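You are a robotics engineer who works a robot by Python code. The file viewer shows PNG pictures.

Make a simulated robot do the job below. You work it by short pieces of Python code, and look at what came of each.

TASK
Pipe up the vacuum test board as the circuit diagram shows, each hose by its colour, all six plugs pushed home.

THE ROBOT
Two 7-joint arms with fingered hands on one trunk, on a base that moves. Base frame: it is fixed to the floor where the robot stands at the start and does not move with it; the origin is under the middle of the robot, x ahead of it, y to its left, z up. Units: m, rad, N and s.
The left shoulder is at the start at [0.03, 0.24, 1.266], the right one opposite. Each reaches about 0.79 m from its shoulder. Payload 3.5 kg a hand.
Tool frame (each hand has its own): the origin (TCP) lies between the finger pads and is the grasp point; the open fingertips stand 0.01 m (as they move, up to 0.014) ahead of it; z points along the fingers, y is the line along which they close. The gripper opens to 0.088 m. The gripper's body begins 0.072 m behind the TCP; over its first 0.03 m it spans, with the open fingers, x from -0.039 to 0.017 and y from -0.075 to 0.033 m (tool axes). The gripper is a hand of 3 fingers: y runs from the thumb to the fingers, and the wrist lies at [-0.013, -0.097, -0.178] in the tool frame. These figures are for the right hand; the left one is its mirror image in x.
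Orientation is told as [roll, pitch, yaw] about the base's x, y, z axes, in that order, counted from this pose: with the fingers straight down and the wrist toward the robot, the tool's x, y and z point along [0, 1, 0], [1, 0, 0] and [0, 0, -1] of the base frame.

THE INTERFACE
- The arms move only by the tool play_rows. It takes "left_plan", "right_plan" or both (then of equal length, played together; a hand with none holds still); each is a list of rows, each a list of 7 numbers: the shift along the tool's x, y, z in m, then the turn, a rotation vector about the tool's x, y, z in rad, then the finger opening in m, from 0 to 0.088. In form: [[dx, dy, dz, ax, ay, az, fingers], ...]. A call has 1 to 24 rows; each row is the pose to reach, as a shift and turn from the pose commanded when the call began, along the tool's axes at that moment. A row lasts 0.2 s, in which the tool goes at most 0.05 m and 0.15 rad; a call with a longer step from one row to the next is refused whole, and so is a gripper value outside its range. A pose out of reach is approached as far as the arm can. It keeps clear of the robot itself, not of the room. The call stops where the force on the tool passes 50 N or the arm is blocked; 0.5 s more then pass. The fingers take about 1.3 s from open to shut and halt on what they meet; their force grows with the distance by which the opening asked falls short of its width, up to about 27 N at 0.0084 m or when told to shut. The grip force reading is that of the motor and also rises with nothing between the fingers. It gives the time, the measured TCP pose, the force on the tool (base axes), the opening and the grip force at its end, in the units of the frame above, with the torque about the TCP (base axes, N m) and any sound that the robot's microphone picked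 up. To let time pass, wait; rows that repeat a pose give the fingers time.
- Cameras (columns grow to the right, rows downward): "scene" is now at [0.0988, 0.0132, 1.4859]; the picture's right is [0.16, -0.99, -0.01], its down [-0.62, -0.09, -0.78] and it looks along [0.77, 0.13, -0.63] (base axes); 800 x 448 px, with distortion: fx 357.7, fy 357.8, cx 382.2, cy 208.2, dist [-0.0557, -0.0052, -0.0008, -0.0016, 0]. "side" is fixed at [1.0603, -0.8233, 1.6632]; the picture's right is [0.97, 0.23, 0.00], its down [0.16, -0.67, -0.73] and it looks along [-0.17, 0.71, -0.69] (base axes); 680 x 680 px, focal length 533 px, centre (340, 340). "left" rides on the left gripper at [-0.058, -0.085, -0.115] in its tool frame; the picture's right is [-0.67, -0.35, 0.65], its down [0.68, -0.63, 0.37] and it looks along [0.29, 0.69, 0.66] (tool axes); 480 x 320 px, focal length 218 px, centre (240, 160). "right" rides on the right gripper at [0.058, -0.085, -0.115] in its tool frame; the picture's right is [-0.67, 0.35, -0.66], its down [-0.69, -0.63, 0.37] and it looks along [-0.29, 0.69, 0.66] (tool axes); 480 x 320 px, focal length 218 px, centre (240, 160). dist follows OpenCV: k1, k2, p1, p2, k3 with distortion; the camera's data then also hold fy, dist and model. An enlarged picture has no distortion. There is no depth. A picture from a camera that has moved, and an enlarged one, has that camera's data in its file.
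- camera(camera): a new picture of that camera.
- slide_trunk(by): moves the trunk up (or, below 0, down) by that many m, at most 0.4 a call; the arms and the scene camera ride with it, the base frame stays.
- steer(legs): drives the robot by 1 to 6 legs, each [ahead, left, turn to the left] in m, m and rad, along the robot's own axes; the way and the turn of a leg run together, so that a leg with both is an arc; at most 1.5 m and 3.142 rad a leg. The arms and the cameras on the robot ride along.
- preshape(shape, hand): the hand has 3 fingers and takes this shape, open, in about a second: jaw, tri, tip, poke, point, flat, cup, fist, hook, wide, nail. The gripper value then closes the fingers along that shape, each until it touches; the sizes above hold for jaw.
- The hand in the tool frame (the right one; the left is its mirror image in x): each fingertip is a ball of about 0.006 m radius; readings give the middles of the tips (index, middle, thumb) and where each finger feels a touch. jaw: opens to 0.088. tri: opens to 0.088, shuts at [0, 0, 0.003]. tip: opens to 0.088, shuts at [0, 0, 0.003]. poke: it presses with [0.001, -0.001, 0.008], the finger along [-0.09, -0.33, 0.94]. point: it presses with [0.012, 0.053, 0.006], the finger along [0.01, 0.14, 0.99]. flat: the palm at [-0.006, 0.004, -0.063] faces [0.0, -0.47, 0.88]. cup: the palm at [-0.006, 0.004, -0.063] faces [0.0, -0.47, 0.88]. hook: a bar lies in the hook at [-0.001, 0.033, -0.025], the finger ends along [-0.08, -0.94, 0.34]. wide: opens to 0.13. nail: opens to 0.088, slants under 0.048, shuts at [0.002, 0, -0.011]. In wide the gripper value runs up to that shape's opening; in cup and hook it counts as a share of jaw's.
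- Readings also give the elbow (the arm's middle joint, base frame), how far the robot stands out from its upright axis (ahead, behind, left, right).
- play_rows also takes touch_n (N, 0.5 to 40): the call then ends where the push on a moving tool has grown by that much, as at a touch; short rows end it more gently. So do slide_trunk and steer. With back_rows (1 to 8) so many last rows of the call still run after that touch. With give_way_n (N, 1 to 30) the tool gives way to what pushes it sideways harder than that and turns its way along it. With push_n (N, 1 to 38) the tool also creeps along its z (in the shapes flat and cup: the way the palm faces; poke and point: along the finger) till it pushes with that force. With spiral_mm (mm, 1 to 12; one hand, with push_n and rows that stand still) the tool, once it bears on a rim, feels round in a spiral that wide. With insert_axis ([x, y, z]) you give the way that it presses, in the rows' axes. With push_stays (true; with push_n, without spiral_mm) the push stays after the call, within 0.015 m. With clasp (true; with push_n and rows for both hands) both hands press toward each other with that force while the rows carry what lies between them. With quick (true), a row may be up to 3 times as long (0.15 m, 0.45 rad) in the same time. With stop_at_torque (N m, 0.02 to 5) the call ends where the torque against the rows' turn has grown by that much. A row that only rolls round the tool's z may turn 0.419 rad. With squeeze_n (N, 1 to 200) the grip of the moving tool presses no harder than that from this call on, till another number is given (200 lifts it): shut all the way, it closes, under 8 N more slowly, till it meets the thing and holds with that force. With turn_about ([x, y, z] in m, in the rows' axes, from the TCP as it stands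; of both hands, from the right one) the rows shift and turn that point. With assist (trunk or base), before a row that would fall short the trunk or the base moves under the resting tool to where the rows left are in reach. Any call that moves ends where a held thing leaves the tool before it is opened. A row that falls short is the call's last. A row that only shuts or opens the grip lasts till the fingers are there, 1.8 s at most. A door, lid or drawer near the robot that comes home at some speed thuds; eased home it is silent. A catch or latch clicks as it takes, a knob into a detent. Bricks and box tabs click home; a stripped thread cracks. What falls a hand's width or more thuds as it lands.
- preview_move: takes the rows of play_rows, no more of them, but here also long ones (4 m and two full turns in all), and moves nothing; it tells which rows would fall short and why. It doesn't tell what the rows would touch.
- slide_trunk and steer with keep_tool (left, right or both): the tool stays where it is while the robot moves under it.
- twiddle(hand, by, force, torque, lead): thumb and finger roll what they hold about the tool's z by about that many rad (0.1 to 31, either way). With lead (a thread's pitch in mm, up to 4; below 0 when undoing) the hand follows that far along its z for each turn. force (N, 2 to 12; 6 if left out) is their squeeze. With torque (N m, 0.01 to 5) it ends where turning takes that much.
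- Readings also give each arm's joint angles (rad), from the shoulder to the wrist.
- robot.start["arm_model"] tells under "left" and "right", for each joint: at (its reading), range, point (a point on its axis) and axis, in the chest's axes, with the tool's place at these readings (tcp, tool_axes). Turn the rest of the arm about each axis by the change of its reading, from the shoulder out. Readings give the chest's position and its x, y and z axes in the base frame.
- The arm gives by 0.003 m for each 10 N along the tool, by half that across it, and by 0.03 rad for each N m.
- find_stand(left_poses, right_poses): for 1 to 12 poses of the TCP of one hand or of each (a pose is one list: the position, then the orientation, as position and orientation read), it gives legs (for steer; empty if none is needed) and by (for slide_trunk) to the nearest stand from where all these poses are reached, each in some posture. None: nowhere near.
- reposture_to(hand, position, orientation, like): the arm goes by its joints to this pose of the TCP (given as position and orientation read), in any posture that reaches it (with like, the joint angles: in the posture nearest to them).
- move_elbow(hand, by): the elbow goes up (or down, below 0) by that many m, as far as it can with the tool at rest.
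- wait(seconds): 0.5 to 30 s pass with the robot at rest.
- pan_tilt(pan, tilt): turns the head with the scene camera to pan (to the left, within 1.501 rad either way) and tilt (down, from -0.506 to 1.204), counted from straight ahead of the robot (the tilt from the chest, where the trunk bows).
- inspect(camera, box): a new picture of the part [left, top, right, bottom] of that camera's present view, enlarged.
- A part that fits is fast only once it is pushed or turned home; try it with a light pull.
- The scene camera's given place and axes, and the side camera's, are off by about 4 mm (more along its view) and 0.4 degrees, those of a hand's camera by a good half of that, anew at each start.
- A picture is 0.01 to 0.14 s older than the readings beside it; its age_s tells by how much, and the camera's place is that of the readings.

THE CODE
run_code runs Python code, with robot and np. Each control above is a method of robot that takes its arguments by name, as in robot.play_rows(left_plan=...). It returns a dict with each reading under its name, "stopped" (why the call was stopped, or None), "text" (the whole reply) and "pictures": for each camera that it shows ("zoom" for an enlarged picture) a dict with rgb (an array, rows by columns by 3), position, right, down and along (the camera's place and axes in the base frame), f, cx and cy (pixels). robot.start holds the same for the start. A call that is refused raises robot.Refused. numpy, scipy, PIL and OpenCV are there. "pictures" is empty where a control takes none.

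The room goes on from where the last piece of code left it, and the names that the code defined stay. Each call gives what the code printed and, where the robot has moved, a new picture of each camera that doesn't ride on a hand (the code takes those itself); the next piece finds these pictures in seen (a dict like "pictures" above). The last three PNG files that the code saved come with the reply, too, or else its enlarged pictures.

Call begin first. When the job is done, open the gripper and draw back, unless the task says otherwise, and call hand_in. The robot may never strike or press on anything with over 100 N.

Request:
begin()

```text
The code runs in /workdir/runs/start0.
time: 0.0
left_position: [0.4451, 0.1397, 1.0397]
left_orientation: [0.001, 0.002, -0.001]
left_force: [0.9, 0.3, -0.3]
left_torque: [-0.02, 0.04, -0.03]
left_gripper_width: 0.0875
left_grip_force: 0.1
left_shape: jaw
left_fingertips: [[-0.0057, 0.0488, 0.0022], [0.0099, 0.049, 0.003], [0.0009, -0.0503, 0.0008]]
left_joint angles: [0.445, -0.178, -0.059, 2.142, 0.661, -2.416, 0.969]
left_elbow: [0.1619, 0.1748, 0.9997]
right_position: [0.4259, -0.1937, 1.0583]
right_orientation: [-0.001, 0.002, 0.0]
right_force: [-0.2, -0.8, -0.3]
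right_torque: [0.0, 0.0, -0.03]
right_gripper_width: 0.0878
right_grip_force: 0.1
right_shape: jaw
right_fingertips: [[0.0055, 0.049, 0.002], [-0.0086, 0.0495, 0.0033], [-0.0003, -0.0498, 0.0013]]
right_joint angles: [0.452, 0.152, -0.065, 2.272, 1.241, -2.716, 1.415]
right_elbow: [0.1751, -0.2718, 1.0027]
trunk travel left (down, up): [-0.34, 0.115]
robot x, y, heading: [-0.0033, 0.0001, -0.0]
stands out: [0.51, 0.23, 0.308, 0.326]
chest position: [-0.0166, -0.001, 1.2655]
chest axes: [[0.9993, 0.0, -0.0384], [0.0, 1.0, 0.0004], [0.0384, -0.0004, 0.9993]]
head pan, tilt: [0.157, 0.646]
at 0 s; pictures: scene, side
```

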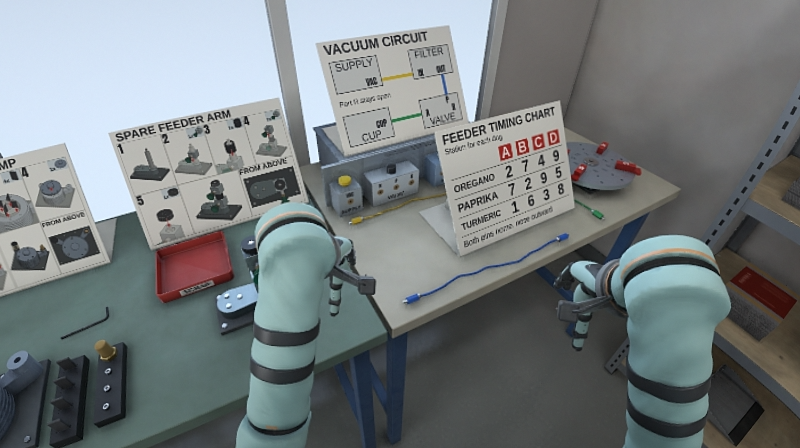

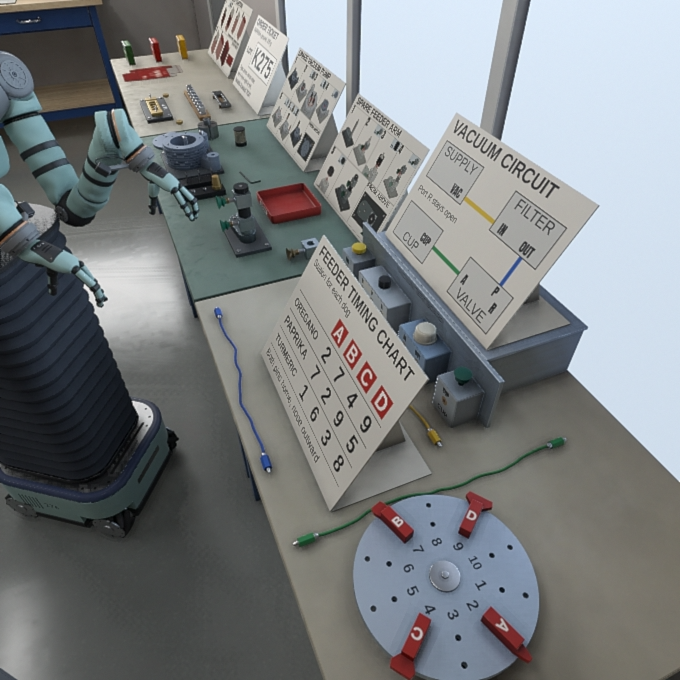

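```python
import json
from PIL import Image
print({k:(v if k not in('pictures',) else None) for k,v in robot.start.items() if k!='text'})
def save(p,name): Image.fromarray(np.asarray(p['rgb']).astype(np.uint8)).save(name)
r=robot.inspect(camera='scene',box=[300,15,500,165]); save(r['pictures']['zoom'],'a.png')
r=robot.inspect(camera='scene',box=[310,130,470,240]); save(r['pictures']['zoom'],'b.png')
r=robot.inspect(camera='side',box=[320,200,540,460]); save(r['pictures']['zoom'],'c.png')
print({k:v for k,v in r['pictures']['zoom'].items() if k!='rgb'})
```

```text
{'stopped': None, 'time': 0.0, 'left_position': [0.4451, 0.1397, 1.0397], 'left_orientation': [0.001, 0.002, -0.001], 'left_force': [0.9, 0.3, -0.3], 'left_torque': [-0.02, 0.04, -0.03], 'left_gripper_width': 0.0875, 'left_grip_force': 0.1, 'left_shape': 'jaw', 'left_fingertips': [[-0.0057, 0.0488, 0.0022], [0.0099, 0.049, 0.003], [0.0009, -0.0503, 0.0008]], 'left_joint angles': [0.445, -0.178, -0.059, 2.142, 0.661, -2.416, 0.969], 'left_elbow': [0.1619, 0.1748, 0.9997], 'right_position': [0.4259, -0.1937, 1.0583], 'right_orientation': [-0.001, 0.002, 0.0], 'right_force': [-0.2, -0.8, -0.3], 'right_torque': [0.0, 0.0, -0.03], 'right_gripper_width': 0.0878, 'right_grip_force': 0.1, 'right_shape': 'jaw', 'right_fingertips': [[0.0055, 0.049, 0.002], [-0.0086, 0.0495, 0.0033], [-0.0003, -0.0498, 0.0013]], 'right_joint angles': [0.452, 0.152, -0.065, 2.272, 1.241, -2.716, 1.415], 'right_elbow': [0.1751, -0.2718, 1.0027], 'trunk travel left (down, up)': [-0.34, 0.115], 'robot x, y, heading': [-0.0033, 0.0001, -0.0], 'stands out': [0.51, 0.23, 0.308, 0.326], 'chest position': [-0.0166, -0.001, 1.2655], 'chest axes': [[0.9993, 0.0, -0.0384], [0.0, 1.0, 0.0004], [0.0384, -0.0004, 0.9993]], 'head pan, tilt': [0.157, 0.646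], 'pictures': None, 'arm_model': {'left': {'at': [0.44454, -0.17733, -0.05952, 2.14222, 0.66148, -2.41466, 0.96918], 'range': [[-1.15192, 2.96706], [-0.40143, 2.56563], [-2.56563, 2.56563], [0.03491, 2.51327], [-2.86234, 2.86234], [-2.86234, 2.86234], [-3.00197, 3.00197]], 'point': [[0.0376, 0.1735, 0.0011], [0.0462, 0.2403, 0.0029], [0.0808, 0.222, -0.0785], [0.1874, 0.1741, -0.2563], [0.26, 0.1621, -0.1948], [0.365, 0.1532, -0.0314], [0.3997, 0.1532, -0.0741]], 'axis': [[0.0005, -0.9554, -0.2952], [0.9021, -0.1269, 0.4125], [-0.3836, 0.2022, 0.9011], [-0.2511, -0.9618, 0.109], [-0.5401, 0.0458, -0.8404], [-0.869, -0.4908, -0.0634], [-0.6318, -0.0006, 0.7751]], 'slides': [False, False, False, False, False, False, False], 'tcp': [0.4686, 0.1406, -0.2054], 'tool_axes': [[-0.0007, 1.0, 0.0002], [0.9993, 0.0007, 0.0381], [0.0381, 0.0002, -0.9993]]}, 'right': {'at': [0.45152, 0.15132, -0.06423, 2.27155, 1.24128, -2.71538, 1.41476], 'range': [[-1.15192, 2.96706], [-0.40143, 2.56563], [-2.56563, 2.56563], [0.03491, 2.51327], [-2.86234, 2.86234], [-2.86234, 2.86234], [-3.00197, 3.00197]], 'point': [[0.0376, -0.1726, 0.0012], [0.0463, -0.2394, 0.0031], [0.0854, -0.2504, -0.0775], [0.2025, -0.2705, -0.254], [0.2656, -0.249, -0.185], [0.344, -0.2052, -0.0126], [0.3788, -0.2053, -0.0553]], 'axis': [[-0.0006, -0.9552, 0.2959], [-0.8991, -0.1291, -0.4184], [0.4331, -0.1218, -0.8931], [0.1218, -0.9738, 0.1919], [0.4033, 0.2252, 0.8869], [0.9789, -0.1351, 0.1531], [0.632, -0.0007, -0.775]], 'slides': [False, False, False, False, False, False, False], 'tcp': [0.4477, -0.1927, -0.1866], 'tool_axes': [[0.0006, 1.0, -0.0004], [0.9993, -0.0006, 0.0384], [0.0384, -0.0005, -0.9993]]}}}
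{'position': array([ 1.0603, -0.8233,  1.6632]), 'right': array([0.9732, 0.2299, 0.    ]), 'down': array([ 0.1582, -0.6697, -0.7256]), 'along': array([-0.1668,  0.7062, -0.6881]), 'f': 1393.6, 'cx': 104.6, 'cy': 366.2, 'age_s': 0.038}
at 0 s; pictures: a.png, b.png, c.png
```

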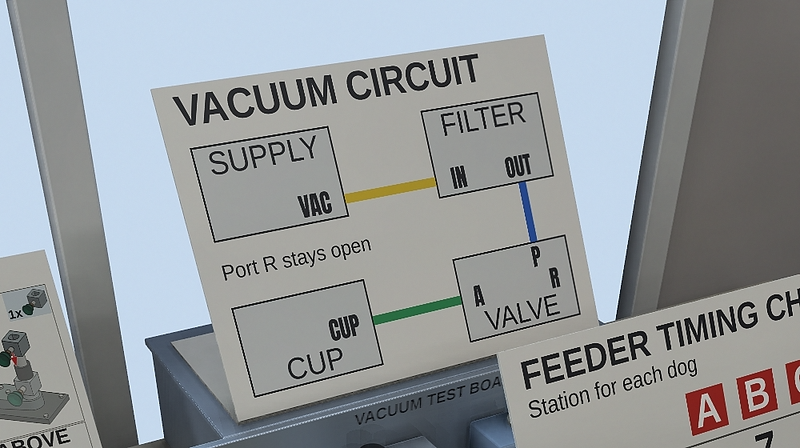

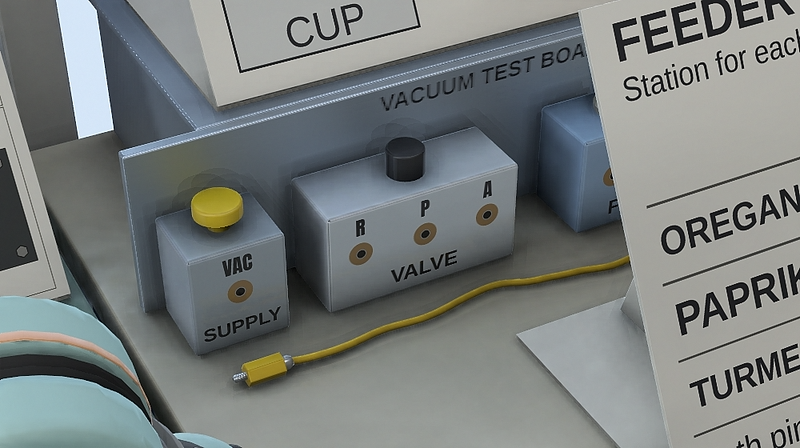

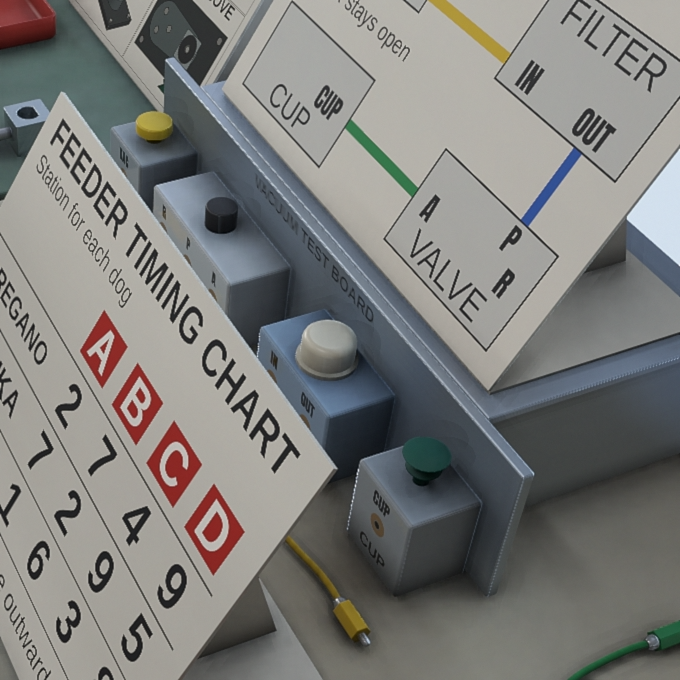

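```python
import cv2
def ray(p,u,v):
    if p.get('dist') is not None and np.any(p['dist']):
        K=np.array([[p['f'],0,p['cx']],[0,p.get('fy',p['f']),p['cy']],[0,0,1.]])
        x,y=cv2.undistortPoints(np.array([[[u,v]]],float),K,np.array(p['dist'],float))[0,0]
    else:
        x=(u-p['cx'])/p['f']; y=(v-p['cy'])/p.get('fy',p['f'])
    d=np.array(p['along'])+x*np.array(p['right'])+y*np.array(p['down'])
    return np.array(p['position'],float),d/np.linalg.norm(d)
def tri(*obs):
    A=np.zeros((3,3));b=np.zeros(3);R=[]
    for p,u,v in obs:
        o,d=ray(p,u,v);M=np.eye(3)-np.outer(d,d);A+=M;b+=M@o;R.append((o,M))
    X=np.linalg.solve(A,b)
    return X,[round(float(np.linalg.norm(M@(X-o))),4) for o,M in R]
def onz(p,u,v,z):
    o,d=ray(p,u,v);return o+d*(z-o[2])/d[2]
def proj(p,X):
    d=np.array(X)-np.array(p['position']);z=d@p['along'];x=d@p['right']/z;y=d@p['down']/z
    if p.get('dist') is not None and np.any(p['dist']):
        k1,k2,p1,p2,k3=p['dist'];r2=x*x+y*y;k=1+k1*r2+k2*r2**2+k3*r2**3
        x,y=x*k+2*p1*x*y+p2*(r2+2*x*x),y*k+p1*(r2+2*y*y)+2*p2*x*y
    return np.array([p['cx']+p['f']*x,p['cy']+p.get('fy',p['f'])*y])
np.set_printoptions(precision=4,suppress=True,linewidth=150)
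S0=robot.camera(camera='scene')['pictures']['scene'];D0=robot.camera(camera='side')['pictures']['side']
print({k:v for k,v in S0.items() if k!='rgb'})
for n,a,b in [('blueL',(411,299),(219,313)),('blueR',(563,237),(266,463)),('chartTL',(434,127),(324,236)),('chartTR',(560,100),(429,378)),('chartBL',(459,256),(261,354)),('chartBR',(574,208),(331,510)),('yellowknob',(344.5,180),(360,247)),('blackknob',(391,168),(384,279)),('boardTL',(321,167),(365,222)),('greenplug',(598,214),(305,540)),('diagTL',(316,42),(455,113)),('diagTR',(448,26),(599,206)),('tableFL',(391,330),(196,302)),('disc',(597,164),(444,574))]:
    print(n,*tri((S0,*a),(D0,*b)))
r=robot.inspect(camera='side',box=[180,200,520,540]); save(r['pictures']['zoom'],'a.png')
r=robot.inspect(camera='scene',box=[380,80,700,330]); save(r['pictures']['zoom'],'b.png')
r=robot.inspect(camera='side',box=[380,380,600,600]); save(r['pictures']['zoom'],'c.png')
```

```text
{'position': array([0.0988, 0.0132, 1.4859]), 'right': array([ 0.1564, -0.9877, -0.0064]), 'down': array([-0.6242, -0.0938, -0.7756]), 'along': array([ 0.7655,  0.1253, -0.6312]), 'f': 357.7, 'cx': 382.2, 'cy': 208.2, 'fy': 357.8, 'dist': array([-0.0557, -0.0052, -0.0008, -0.0016,  0.    ]), 'model': 'radial', 'age_s': 0.048}
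blueL [0.5694 0.0296 0.8555] [0.0002, 0.0002]
blueR [ 0.811  -0.3364  0.8607] [0.0006, 0.0006]
chartTL [0.8351 0.012  1.12  ] [0.0061, 0.0061]
chartTR [ 1.0653 -0.3106  1.1184] [0.0004, 0.0004]
chartBL [ 0.71   -0.0737  0.8551] [0.0014, 0.0014]
chartBR [ 0.9432 -0.3968  0.8578] [0.0016, 0.0016]
yellowknob [0.8582 0.2389 0.9451] [0.0009, 0.0009]
blackknob [0.9357 0.1254 0.9452] [0.0019, 0.0019]
boardTL [0.8578 0.299  0.9794] [0.0002, 0.0002]
greenplug [ 0.9177 -0.4561  0.8622] [0.0005, 0.0005]
diagTL [1.0337 0.3343 1.2437] [0.0017, 0.0017]
diagTR [1.283  0.0009 1.2412] [0.0004, 0.0004]
tableFL [0.4946 0.0626 0.8474] [0.0009, 0.0009]
disc [ 1.1234 -0.4899  0.9082] [0.0104, 0.0104]
at 0 s; pictures: a.png, b.png, c.png
```

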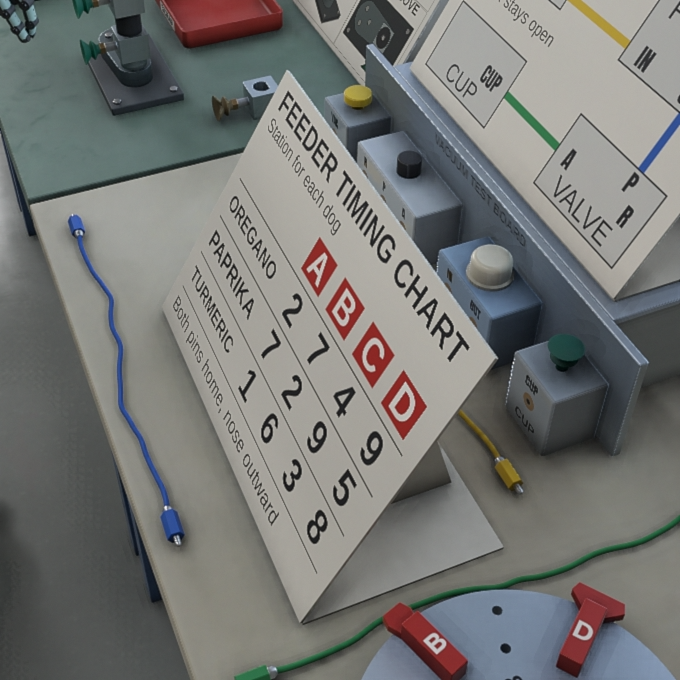

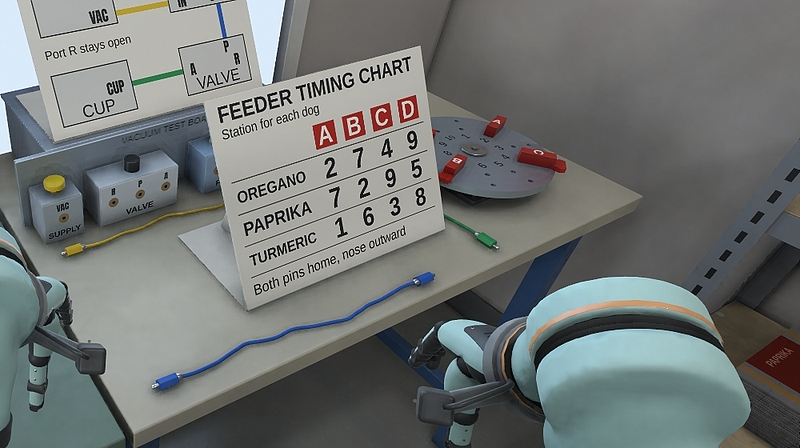

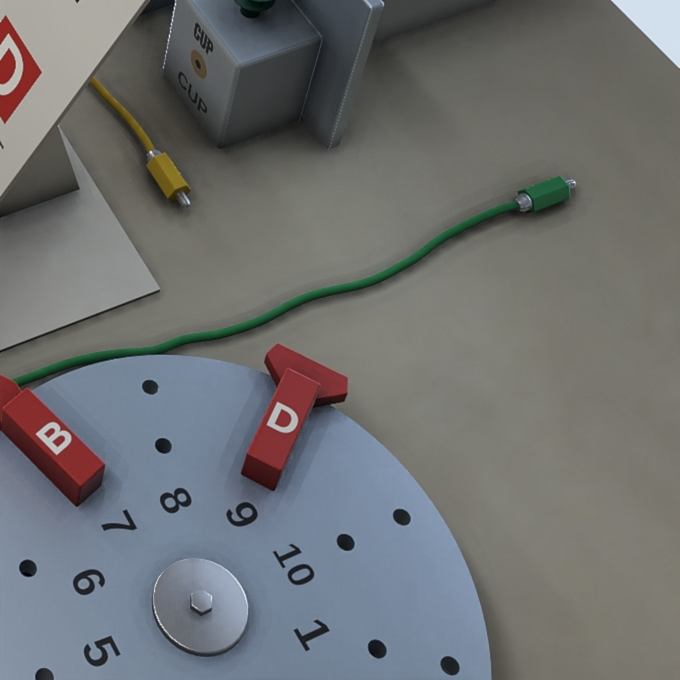

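```python
r=robot.pan_tilt(pan=-0.7,tilt=0.8); P1=robot.camera(camera='scene')['pictures']['scene']; save(P1,'a.png')
r=robot.pan_tilt(pan=0.9,tilt=0.9); P2=robot.camera(camera='scene')['pictures']['scene']; save(P2,'b.png')
L=robot.camera(camera='left')['pictures']['left'];R=robot.camera(camera='right')['pictures']['right']
Image.fromarray(np.hstack([L['rgb'],R['rgb']]).astype(np.uint8)).save('c.png')
r=robot.pan_tilt(pan=0.1,tilt=1.15)
print(r['text'])
```

```text
time: 5.2
left_position: [0.4452, 0.1396, 1.0399]
left_orientation: [0.001, 0.003, -0.001]
left_force: [0.1, 0.0, 1.1]
left_torque: [-0.05, 0.01, 0.01]
left_gripper_width: 0.0875
left_grip_force: 0.0
left_shape: jaw
left_fingertips: [[-0.0057, 0.0488, 0.0022], [0.0099, 0.049, 0.003], [0.0009, -0.0503, 0.0008]]
left_joint angles: [0.447, -0.178, -0.058, 2.142, 0.661, -2.417, 0.969]
left_elbow: [0.1614, 0.1734, 1.0017]
right_position: [0.4259, -0.1933, 1.0586]
right_orientation: [-0.001, 0.004, 0.0]
right_force: [0.2, -0.5, -0.2]
right_torque: [-0.02, -0.04, 0.01]
right_gripper_width: 0.0878
right_grip_force: 0.1
right_shape: jaw
right_fingertips: [[0.0055, 0.049, 0.002], [-0.0086, 0.0495, 0.0033], [-0.0003, -0.0498, 0.0013]]
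right_joint angles: [0.454, 0.148, -0.063, 2.271, 1.244, -2.721, 1.417]
right_elbow: [0.1743, -0.2696, 1.0054]
trunk travel left (down, up): [-0.34, 0.115]
robot x, y, heading: [-0.0033, 0.0001, -0.0]
stands out: [0.51, 0.23, 0.308, 0.325]
chest position: [-0.0166, -0.0009, 1.2655]
chest axes: [[0.9993, 0.0, -0.0384], [0.0, 1.0, 0.0003], [0.0384, -0.0003, 0.9993]]
head pan, tilt: [0.101, 1.148]
at 5 s; pictures: scene, side, a.png, b.png, c.png
```

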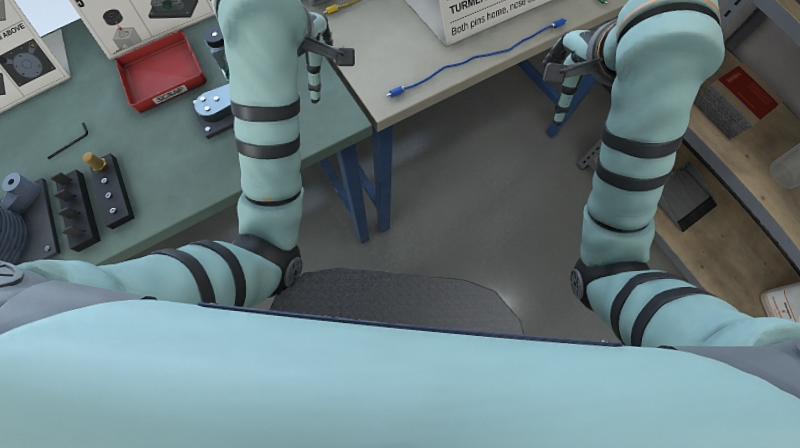

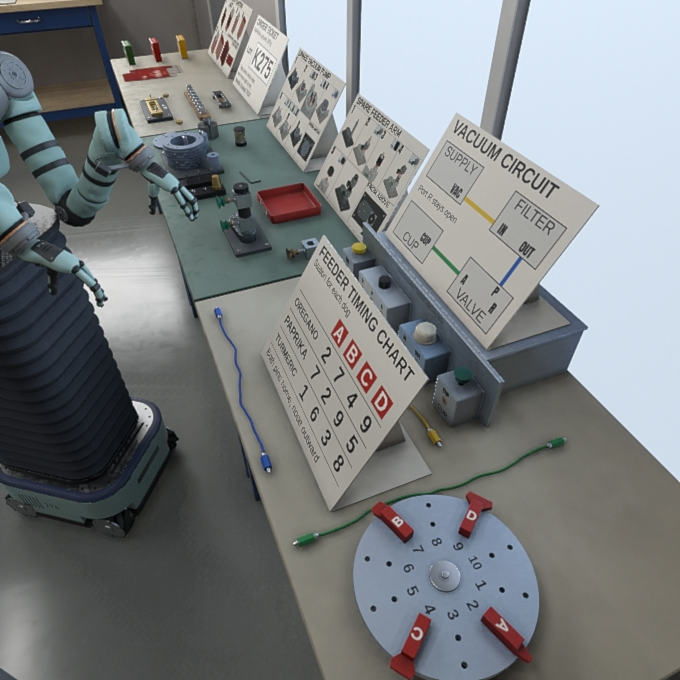

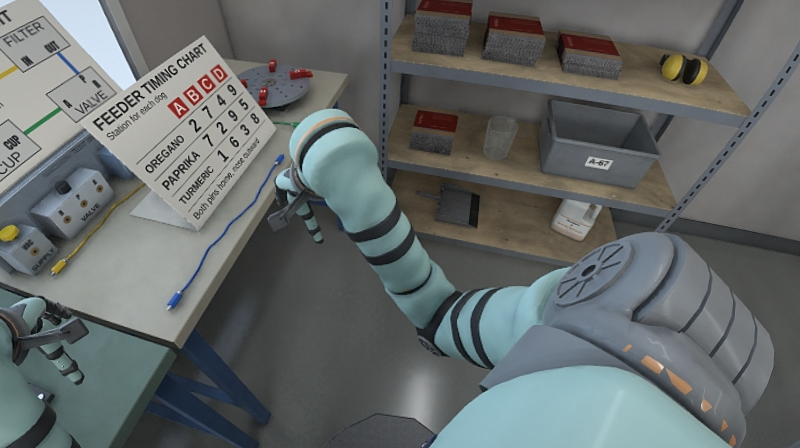

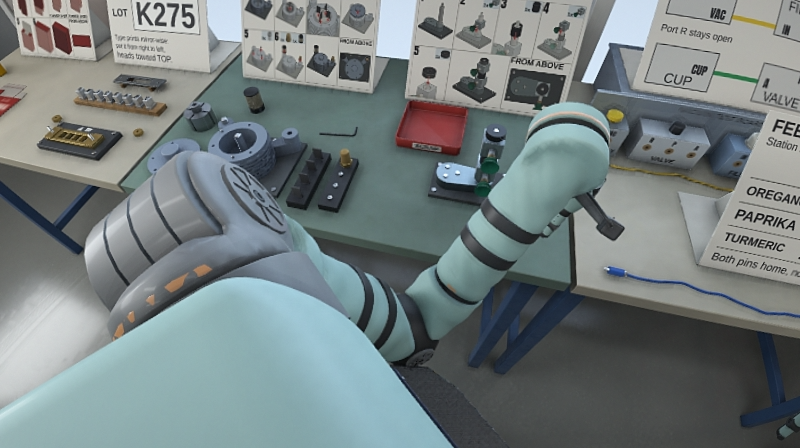

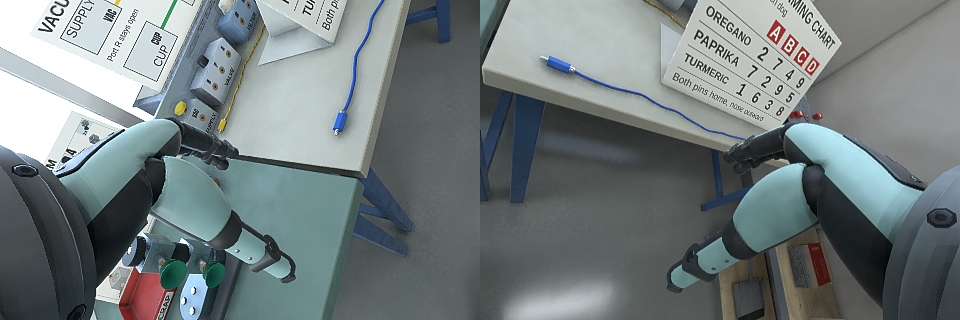

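```python
P3=seen['scene']
TH=np.arctan2(0.585,0.811)
def RT(th): return np.array([[np.cos(th),-np.sin(th),0],[np.sin(th),np.cos(th),0],[0,0,1]])
ZT=0.853
e=[onz(D0,196,302,ZT),onz(D0,318,679,ZT),onz(S0,391,329,ZT),onz(S0,682,187,ZT)]
print(e, np.degrees(np.arctan2(*(e[1]-e[0])[[1,0]]))+90, np.degrees(np.arctan2(*(e[3]-e[2])[[1,0]]))+90)
def T(X): return np.array(X)@RT(TH)
def B(X): return RT(TH)@np.array(X,float)
for n,X in [('edge',e[0]),('edge',e[1]),('edge',e[2]),('edge',e[3]),('footBackR',onz(D0,431,474,ZT)),('footFrontR',onz(D0,331,511,ZT)),('footBackL',onz(S0,419,212,ZT)),('footFrontL',onz(S0,459,257,ZT)),
 ('shelfpostL',onz(S0,610,372,0)),('shelfpostR',onz(P1,648,250,0)),('shelfL_top',tri((S0,705,244),(P1,386,160))[0]),
 ('yelL',onz(S0,356,220,ZT+.007)),('yelR',onz(D0,434,438,ZT+.007)),('grnFar',onz(D0,557,442,ZT+.007)),('grnNear',onz(D0,305,540,ZT+.007)),('cupboxFR',onz(D0,451,427,ZT)),('boardR',onz(D0,486,426,ZT)),('disc',onz(D0,444,574,0.89)),('leg',onz(P3,384,231,0)),('leg2',onz(P3,552,135,0))]:
    print(n,T(X))
r=robot.inspect(camera='side',box=[350,400,450,500]); save(r['pictures']['zoom'],'a.png')
r=robot.inspect(camera='left',box=[160,0,360,134]); save(r['pictures']['zoom'],'b.png')
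r=robot.inspect(camera='right',box=[40,30,130,90]); save(r['pictures']['zoom'],'c.png')
```

```text
[array([0.4987, 0.0575, 0.853 ]), array([ 0.9854, -0.6326,  0.853 ]), array([0.4927, 0.0618, 0.853 ]), array([ 1.1111, -0.7833,  0.853 ])] 35.191501140905736 36.19938420236779
edge [ 0.4381 -0.2451  0.853 ]
edge [ 0.4291 -1.0895  0.853 ]
edge [ 0.4357 -0.2381  0.853 ]
edge [ 0.4429 -1.2853  0.853 ]
footBackR [ 0.722  -0.8738  0.853 ]
footFrontR [ 0.5346 -0.8721  0.853 ]
footBackL [ 0.7223 -0.4773  0.853 ]
footFrontL [ 0.5332 -0.4747  0.853 ]
shelfpostL [ 0.2722 -1.2316 -0.    ]
shelfpostR [-1.1278 -1.491   0.    ]
shelfL_top [ 0.0789 -0.1753  1.4025]
yelL [ 0.7637 -0.3058  0.86  ]
yelR [ 0.7619 -0.813   0.86  ]
grnFar [ 0.9646 -0.9066  0.86  ]
grnNear [ 0.4772 -0.906   0.86  ]
cupboxFR [ 0.8075 -0.7991  0.853 ]
boardR [ 0.8698 -0.8223  0.853 ]
disc [ 0.6413 -1.045   0.89  ]
leg [ 0.4753 -0.2784  0.    ]
leg2 [ 0.4875 -1.2265  0.    ]
at 5 s; pictures: a.png, b.png, c.png
```

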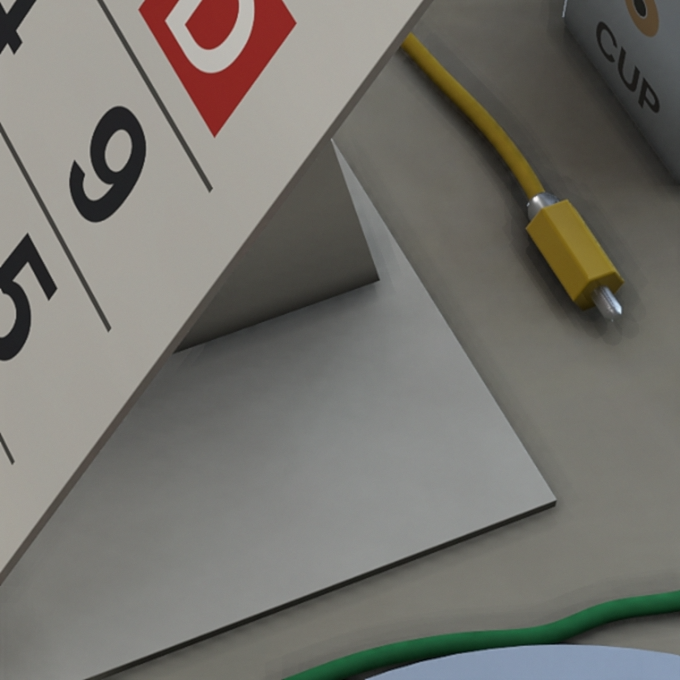

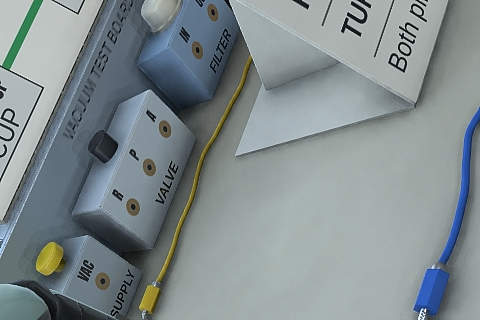

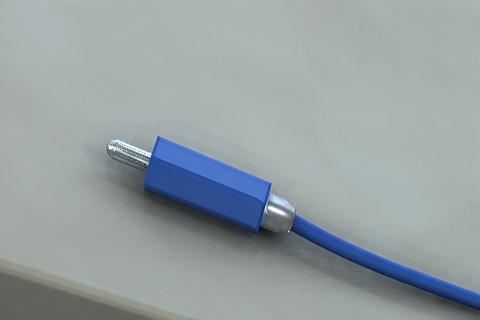

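```python
from scipy.spatial.transform import Rotation as Ro
from scipy.optimize import least_squares, minimize
R0=np.array([[0,1,0],[1,0,0],[0,0,-1.]]).T
def o2R(o): return Ro.from_euler('xyz',o).as_matrix()@R0
def R2o(R): return Ro.from_matrix(R@R0.T).as_euler('xyz')
AM=robot.start['arm_model']
def rotm(a,t):
    K=np.array([[0,-a[2],a[1]],[a[2],0,-a[0]],[-a[1],a[0],0]]);return np.eye(3)+np.sin(t)*K+(1-np.cos(t))*K@K
AMn={h:dict(at=np.array(AM[h]['at']),pt=np.array(AM[h]['point']),ax=np.array(AM[h]['axis'])/np.linalg.norm(AM[h]['axis'],axis=1)[:,None],tcp=np.array(AM[h]['tcp']),ta=Ro.from_matrix(np.array(AM[h]['tool_axes']).T).as_matrix(),rg=np.array(AM[h]['range'])) for h in AM}
def fk(h,q):
    m=AMn[h];R=np.eye(3);t=np.zeros(3);pts=[];axs=[]
    for i in range(7):
        pts.append(R@m['pt'][i]+t);axs.append(R@m['ax'][i])
        Ri=rotm(m['ax'][i],q[i]-m['at'][i]);t=t+R@(m['pt'][i]-Ri@m['pt'][i]);R=R@Ri
    return R@m['tcp']+t,R@m['ta'],np.array(pts),np.array(axs)
m=AMn['left']
for i in range(6):
    a,b=m['ax'][i],m['ax'][i+1];n=np.cross(a,b);A=np.stack([a,-b,n],1);s=np.linalg.solve(A,m['pt'][i+1]-m['pt'][i])
    print(i,'angle',np.degrees(np.arccos(a@b)).round(1),'closest',m['pt'][i]+s[0]*a,'gap',round(s[2]*np.linalg.norm(n),4))
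print(m['tcp']+m['ta']@[0.013,-0.097,-0.178])
print((m['pt']-m['tcp'])@m['ta'], m['ax']@m['ta'])
r=robot.inspect(camera='side',box=[0,180,200,550]); save(r['pictures']['zoom'],'a.png')
r=robot.inspect(camera='side',box=[240,435,295,490]); save(r['pictures']['zoom'],'b.png');ZB=r['pictures']['zoom']
r=robot.inspect(camera='side',box=[60,90,230,260]); save(r['pictures']['zoom'],'c.png')
```

```text
0 angle 90.0 closest [0.0376 0.235  0.0201] gap -0.02
1 angle 90.0 closest [0.0462 0.2403 0.0029] gap 0.0
2 angle 90.0 closest [ 0.1617  0.1794 -0.2684] gap 0.0289
3 angle 90.0 closest [ 0.1874  0.1741 -0.2563] gap 0.0289
4 angle 60.0 closest [ 0.365   0.1532 -0.0314] gap 0.0
5 angle 60.0 closest [ 0.3649  0.1532 -0.0314] gap 0.0
[ 0.3649  0.1535 -0.0312]
[[ 0.0332 -0.4228 -0.2228]
 [ 0.1    -0.4141 -0.2242]
 [ 0.0817 -0.3826 -0.1416]
 [ 0.0337 -0.2829  0.0402]
 [ 0.0216 -0.208  -0.0185]
 [ 0.0127 -0.0969 -0.1778]
 [ 0.0127 -0.0638 -0.1338]] [[-0.9555 -0.0114  0.2948]
 [-0.1275  0.9171 -0.3779]
 [ 0.2026 -0.3488 -0.915 ]
 [-0.9616 -0.2474 -0.1187]
 [ 0.046  -0.5717  0.8192]
 [-0.4902 -0.8711  0.0301]
 [-0.     -0.6018 -0.7986]]
at 5 s; pictures: a.png, b.png, c.png
```

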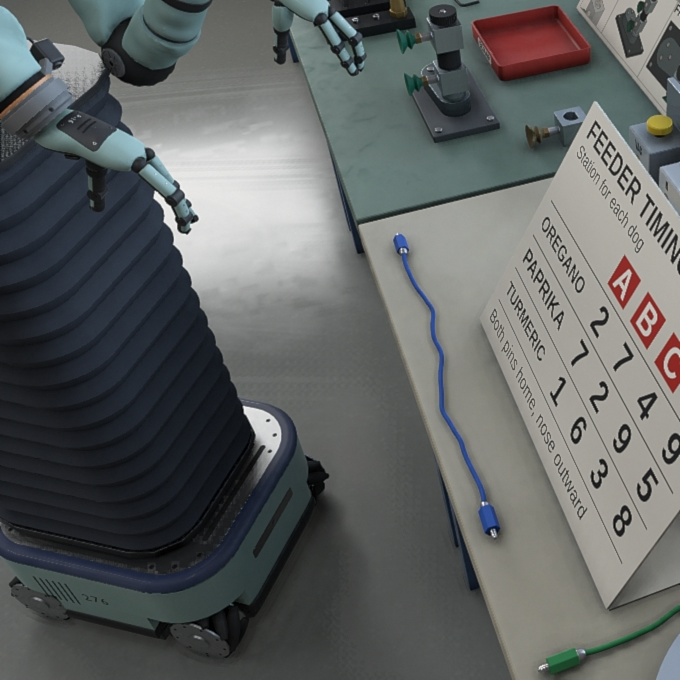

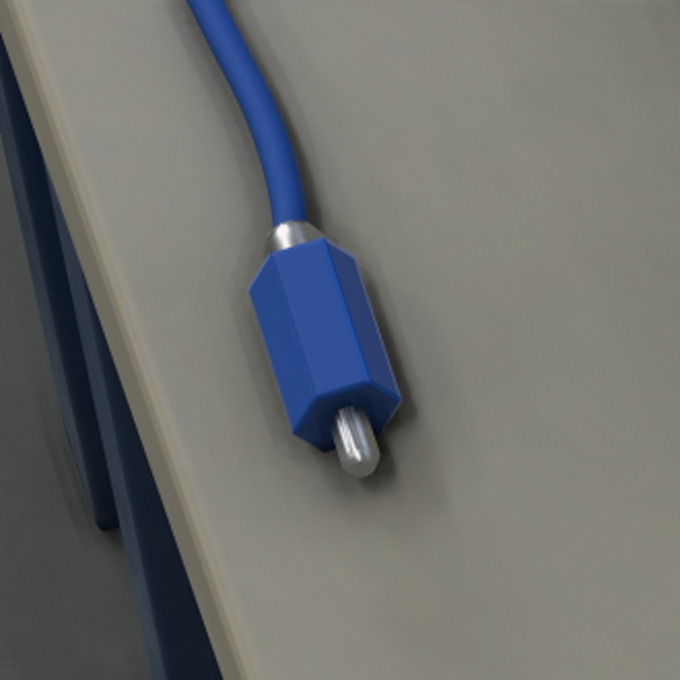

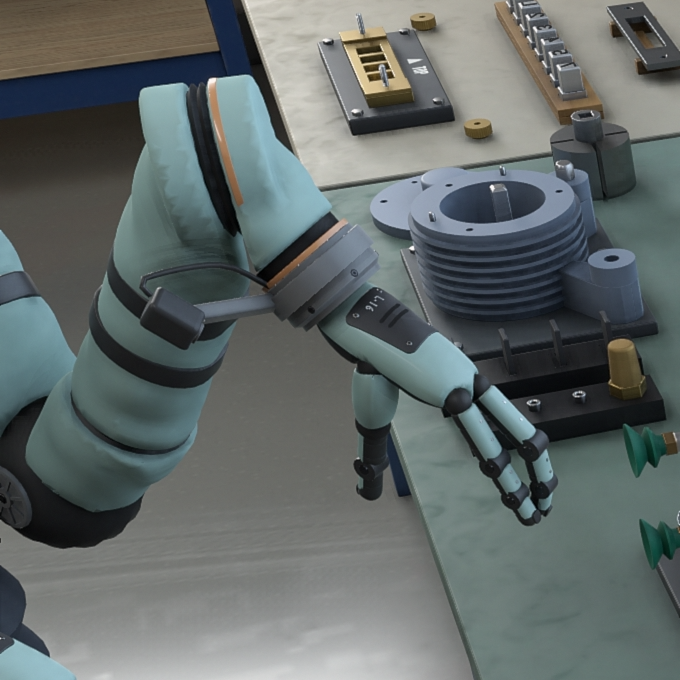

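```python
robot.pan_tilt(pan=0.15,tilt=0.6)
def zoom(cam,box,name=None):
    p=robot.inspect(camera=cam,box=[int(round(x)) for x in box])['pictures']['zoom']
    if name: save(p,name)
    return p
def zoomat(cam,X,half=40,name=None):
    p=robot.camera(camera=cam)['pictures'][cam];u,v=proj(p,X);H,W=p['rgb'].shape[:2];hh=half*H/W
    u=np.clip(u,half,W-half);v=np.clip(v,hh,H-hh)
    return zoom(cam,[u-half,v-hh,u+half,v+hh],name)
Zs=zoomat('scene',B([0.81,-0.42,0.89]),67,'a.png')
Zl=zoom('left',[160,0,340,120],'b.png')
Zd=zoom('side',[380,310,500,430],'c.png')
```

```text
at 7 s; pictures: scene, side, a.png, b.png, c.png
```

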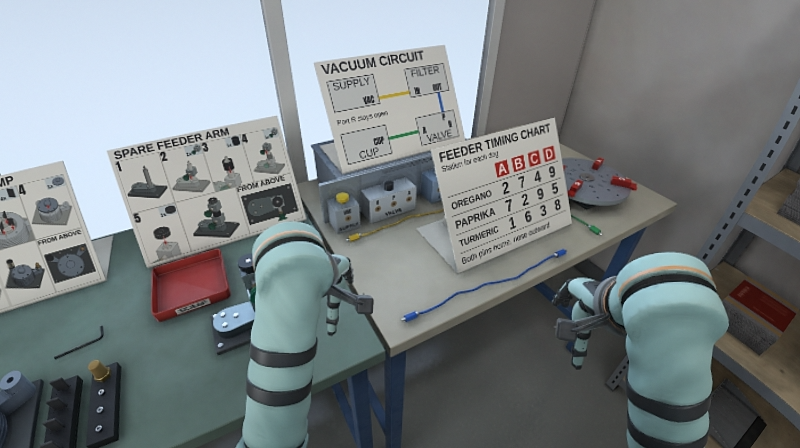

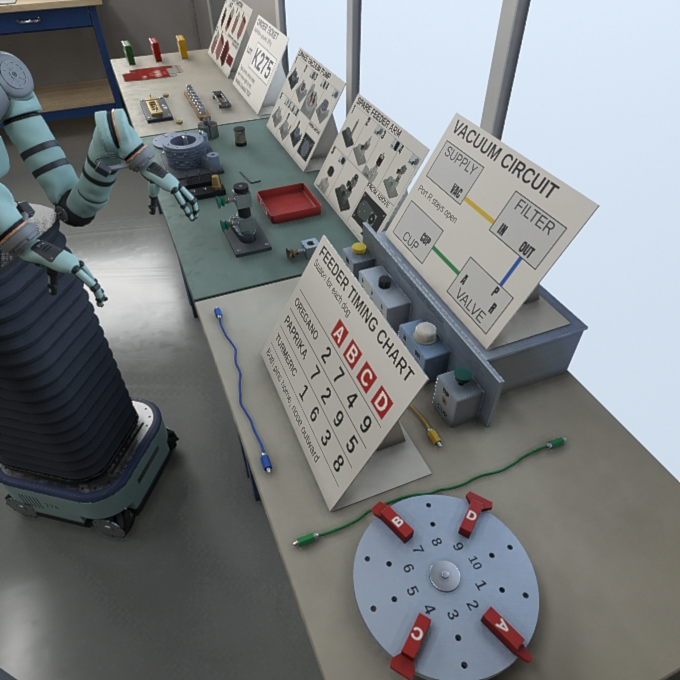

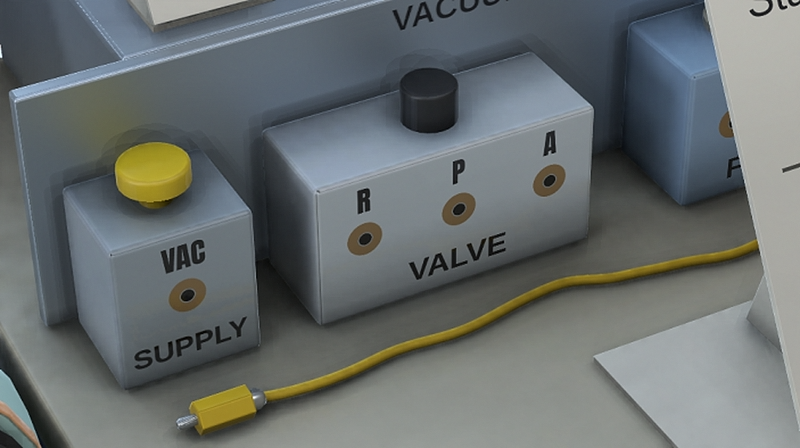

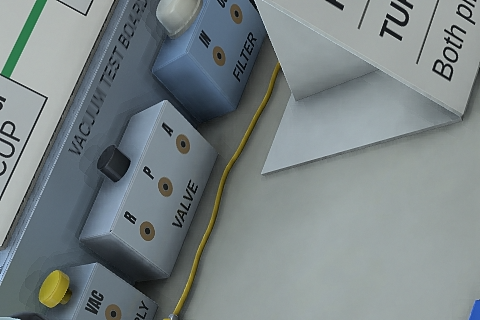

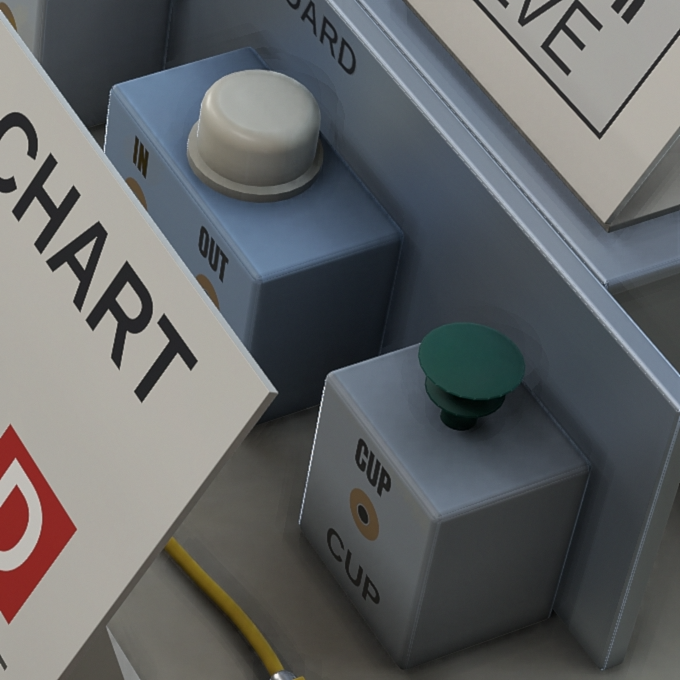

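```python
def ond(p,u,v,d):
    o,r=ray(p,u,v);n=RT(TH)[:,0];return o+r*(d-o@n)/(r@n)
for n,a,b in [('VAC',(187.5,295),(114,314)),('R',(364.5,239),(147.5,231)),('P',(458.5,208.5),(166,187)),('A',(549,180),(183,144.5)),('valveTFL',(317,192),(113,232)),('valveTFR',(593,105),(165,100)),('footBL',(593,357),(262,174)),('propBL',(747,318),(296,100))]:
    X,e=tri((Zs,*a),(Zl,*b));print(n,T(X),e,T(ond(Zs,*a,0.8075)),T(ond(Zl,*b,0.8075)))
print('IN',T(ond(Zl,220,56,0.8075)),'OUT',T(ond(Zl,237,14,0.8075)),'CUP',T(ond(Zd,364,514,0.8075)))
print('cupbox',T(onz(Zd,405,667,ZT)),T(onz(Zd,299,524,ZT)),T(ond(Zd,438,520,0.8075)),T(ond(Zd,260,281,0.8075)))
print('valve bottom',T(onz(Zs,322,324,ZT)),T(onz(Zs,587,238,ZT)),T(onz(Zs,124,389,ZT)),T(onz(Zs,260,347,ZT)))
print('prop',T(onz(D0,350+379/6.8,400+280/6.8,ZT+.002)))
X=onz(D0,350+379/6.8,400+280/6.8,ZT+.002);l=T(X)[1]
def onl(p,u,v,l):
    o,r=ray(p,u,v);n=RT(TH)[:,1];return o+r*(l-o@n)/(r@n)
print(T(onl(D0,350+332/6.8,400+140/6.8,l)))
X=T(onz(Zl,296,100,ZT+.002));print(X,T(onl(Zl,268,35,X[1])))
```

```text
VAC [ 0.7937 -0.3029  0.9019] [0.0033, 0.0033] [ 0.8075 -0.3115  0.8899] [ 0.8075 -0.3042  0.8945]
R [ 0.8037 -0.3954  0.8956] [0.0039, 0.0039] [ 0.8075 -0.4015  0.8903] [ 0.8075 -0.393   0.8951]
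P [ 0.8117 -0.4499  0.8903] [0.0039, 0.0039] [ 0.8075 -0.4519  0.891 ] [ 0.8075 -0.4427  0.8947]
A [ 0.815  -0.5021  0.8883] [0.0042, 0.0042] [ 0.8075 -0.5021  0.8911] [ 0.8075 -0.4916  0.8952]
valveTFL [ 0.8095 -0.375   0.9252] [0.0034, 0.0034] [ 0.8075 -0.3778  0.9253] [ 0.8075 -0.3702  0.9272]
valveTFR [ 0.8181 -0.5268  0.9231] [0.0045, 0.0045] [ 0.8075 -0.5249  0.9277] [ 0.8075 -0.513   0.9309]
footBL [ 0.7376 -0.4835  0.8408] [0.0037, 0.0037] [ 0.8075 -0.5346  0.7662] [ 0.8075 -0.538   0.79  ]
propBL [ 0.7289 -0.566   0.8404] [0.0037, 0.0037] [ 0.8075 -0.6339  0.7553] [ 0.8075 -0.6456  0.7819]
IN [ 0.8075 -0.5995  0.8946] OUT [ 0.8075 -0.6527  0.8949] CUP [ 0.8075 -0.7642  0.8913]
cupbox [ 0.8074 -0.8008  0.853 ] [ 0.8056 -0.7335  0.853 ] [ 0.8075 -0.8     0.9278] [ 0.8075 -0.6857  0.9276]
valve bottom [ 0.8016 -0.3755  0.853 ] [ 0.8013 -0.5221  0.853 ] [ 0.8012 -0.2749  0.853 ] [ 0.7997 -0.3424  0.853 ]
prop [ 0.7128 -0.7964  0.855 ]
[ 0.6925 -0.7964  0.9258]
[ 0.7155 -0.5471  0.855 ] [ 0.6977 -0.5471  0.9216]
at 7 s; pictures: none, as the robot has not moved
```

```python
for n,u,v,z in [('wheelFR',118,532,0),('wheelFL',176,447,0.03),('wheelRR',20,518,0.0),('deckFL',153,408,0.25),('deckFR',100,495,0.25),('deckF',135,455,0.25)]:
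    print(n,onz(D0,u,v,z))
print(tri((D0,55,212),(P3,335,268)))
for z in (0.85,0.9,0.95):
    print(z,[onz(P3,u,v,z)[:2] for u,v in [(272,300),(300,273),(335,268),(400,271),(460,278),(490,290),(518,315),(523,335)]], onz(D0,57,218,z),onz(D0,40,203,z))
r=robot.slide_trunk(by=0.11);print(r['text'])
```

```text
wheelFR [ 0.1578 -0.1769  0.    ]
wheelFL [0.2091 0.1579 0.03  ]
wheelRR [-0.1881 -0.2077  0.    ]
deckFL [0.1766 0.1543 0.25  ]
deckFR [ 0.1815 -0.1824  0.25  ]
deckF [ 0.2119 -0.0316  0.25  ]
(array([0.164 , 0.081 , 1.0303]), [0.011, 0.011])
0.85 [array([0.13  , 0.1968]), array([0.1794, 0.1587]), array([0.194, 0.101]), array([ 0.1999, -0.0091]), array([ 0.1978, -0.1106]), array([ 0.1823, -0.1612]), array([ 0.1457, -0.2072]), array([ 0.115 , -0.2146])] [-0.0614  0.3256  0.85  ] [-0.1646  0.3911  0.85  ]
0.9 [array([0.1251, 0.1808]), array([0.1703, 0.1459]), array([0.1837, 0.093 ]), array([ 0.1891, -0.0079]), array([ 0.1871, -0.1009]), array([ 0.173 , -0.1473]), array([ 0.1394, -0.1895]), array([ 0.1112, -0.1962])] [0.0076 0.255  0.9   ] [-0.0893  0.3164  0.9   ]
0.95 [array([0.1201, 0.1648]), array([0.1612, 0.1331]), array([0.1733, 0.085 ]), array([ 0.1783, -0.0067]), array([ 0.1765, -0.0912]), array([ 0.1636, -0.1334]), array([ 0.1331, -0.1717]), array([ 0.1075, -0.1778])] [0.0766 0.1843 0.95  ] [-0.014   0.2418  0.95  ]
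time: 8.4
left_position: [0.4448, 0.1408, 1.1484]
left_orientation: [0.001, 0.003, -0.001]
left_force: [-0.8, -0.1, 0.8]
left_torque: [0.01, -0.03, -0.01]
left_gripper_width: 0.0875
left_grip_force: 0.0
left_shape: jaw
left_fingertips: [[-0.0057, 0.0488, 0.0022], [0.0099, 0.049, 0.003], [0.0009, -0.0503, 0.0008]]
left_joint angles: [0.501, 0.251, -0.312, 2.098, 1.054, -2.41, 1.445]
left_elbow: [0.188, 0.292, 1.1316]
right_position: [0.4256, -0.1934, 1.1681]
right_orientation: [-0.001, 0.004, 0.0]
right_force: [0.3, -0.1, 0.1]
right_torque: [0.01, 0.01, 0.0]
right_gripper_width: 0.0879
right_grip_force: 0.1
right_shape: jaw
right_fingertips: [[0.0055, 0.049, 0.002], [-0.0086, 0.0495, 0.0033], [-0.0003, -0.0498, 0.0013]]
right_joint angles: [0.438, 0.237, -0.119, 2.225, 1.23, -2.604, 1.419]
right_elbow: [0.1718, -0.2969, 1.1252]
trunk travel left (down, up): [-0.45, 0.005]
robot x, y, heading: [-0.0033, 0.0001, -0.0]
stands out: [0.51, 0.23, 0.355, 0.356]
chest position: [-0.0275, -0.0001, 1.3756]
chest axes: [[1.0, 0.0, -0.0018], [0.0, 1.0, 0.0003], [0.0018, -0.0003, 1.0]]
head pan, tilt: [0.15, 0.602]
at 8 s; pictures: scene, side
```

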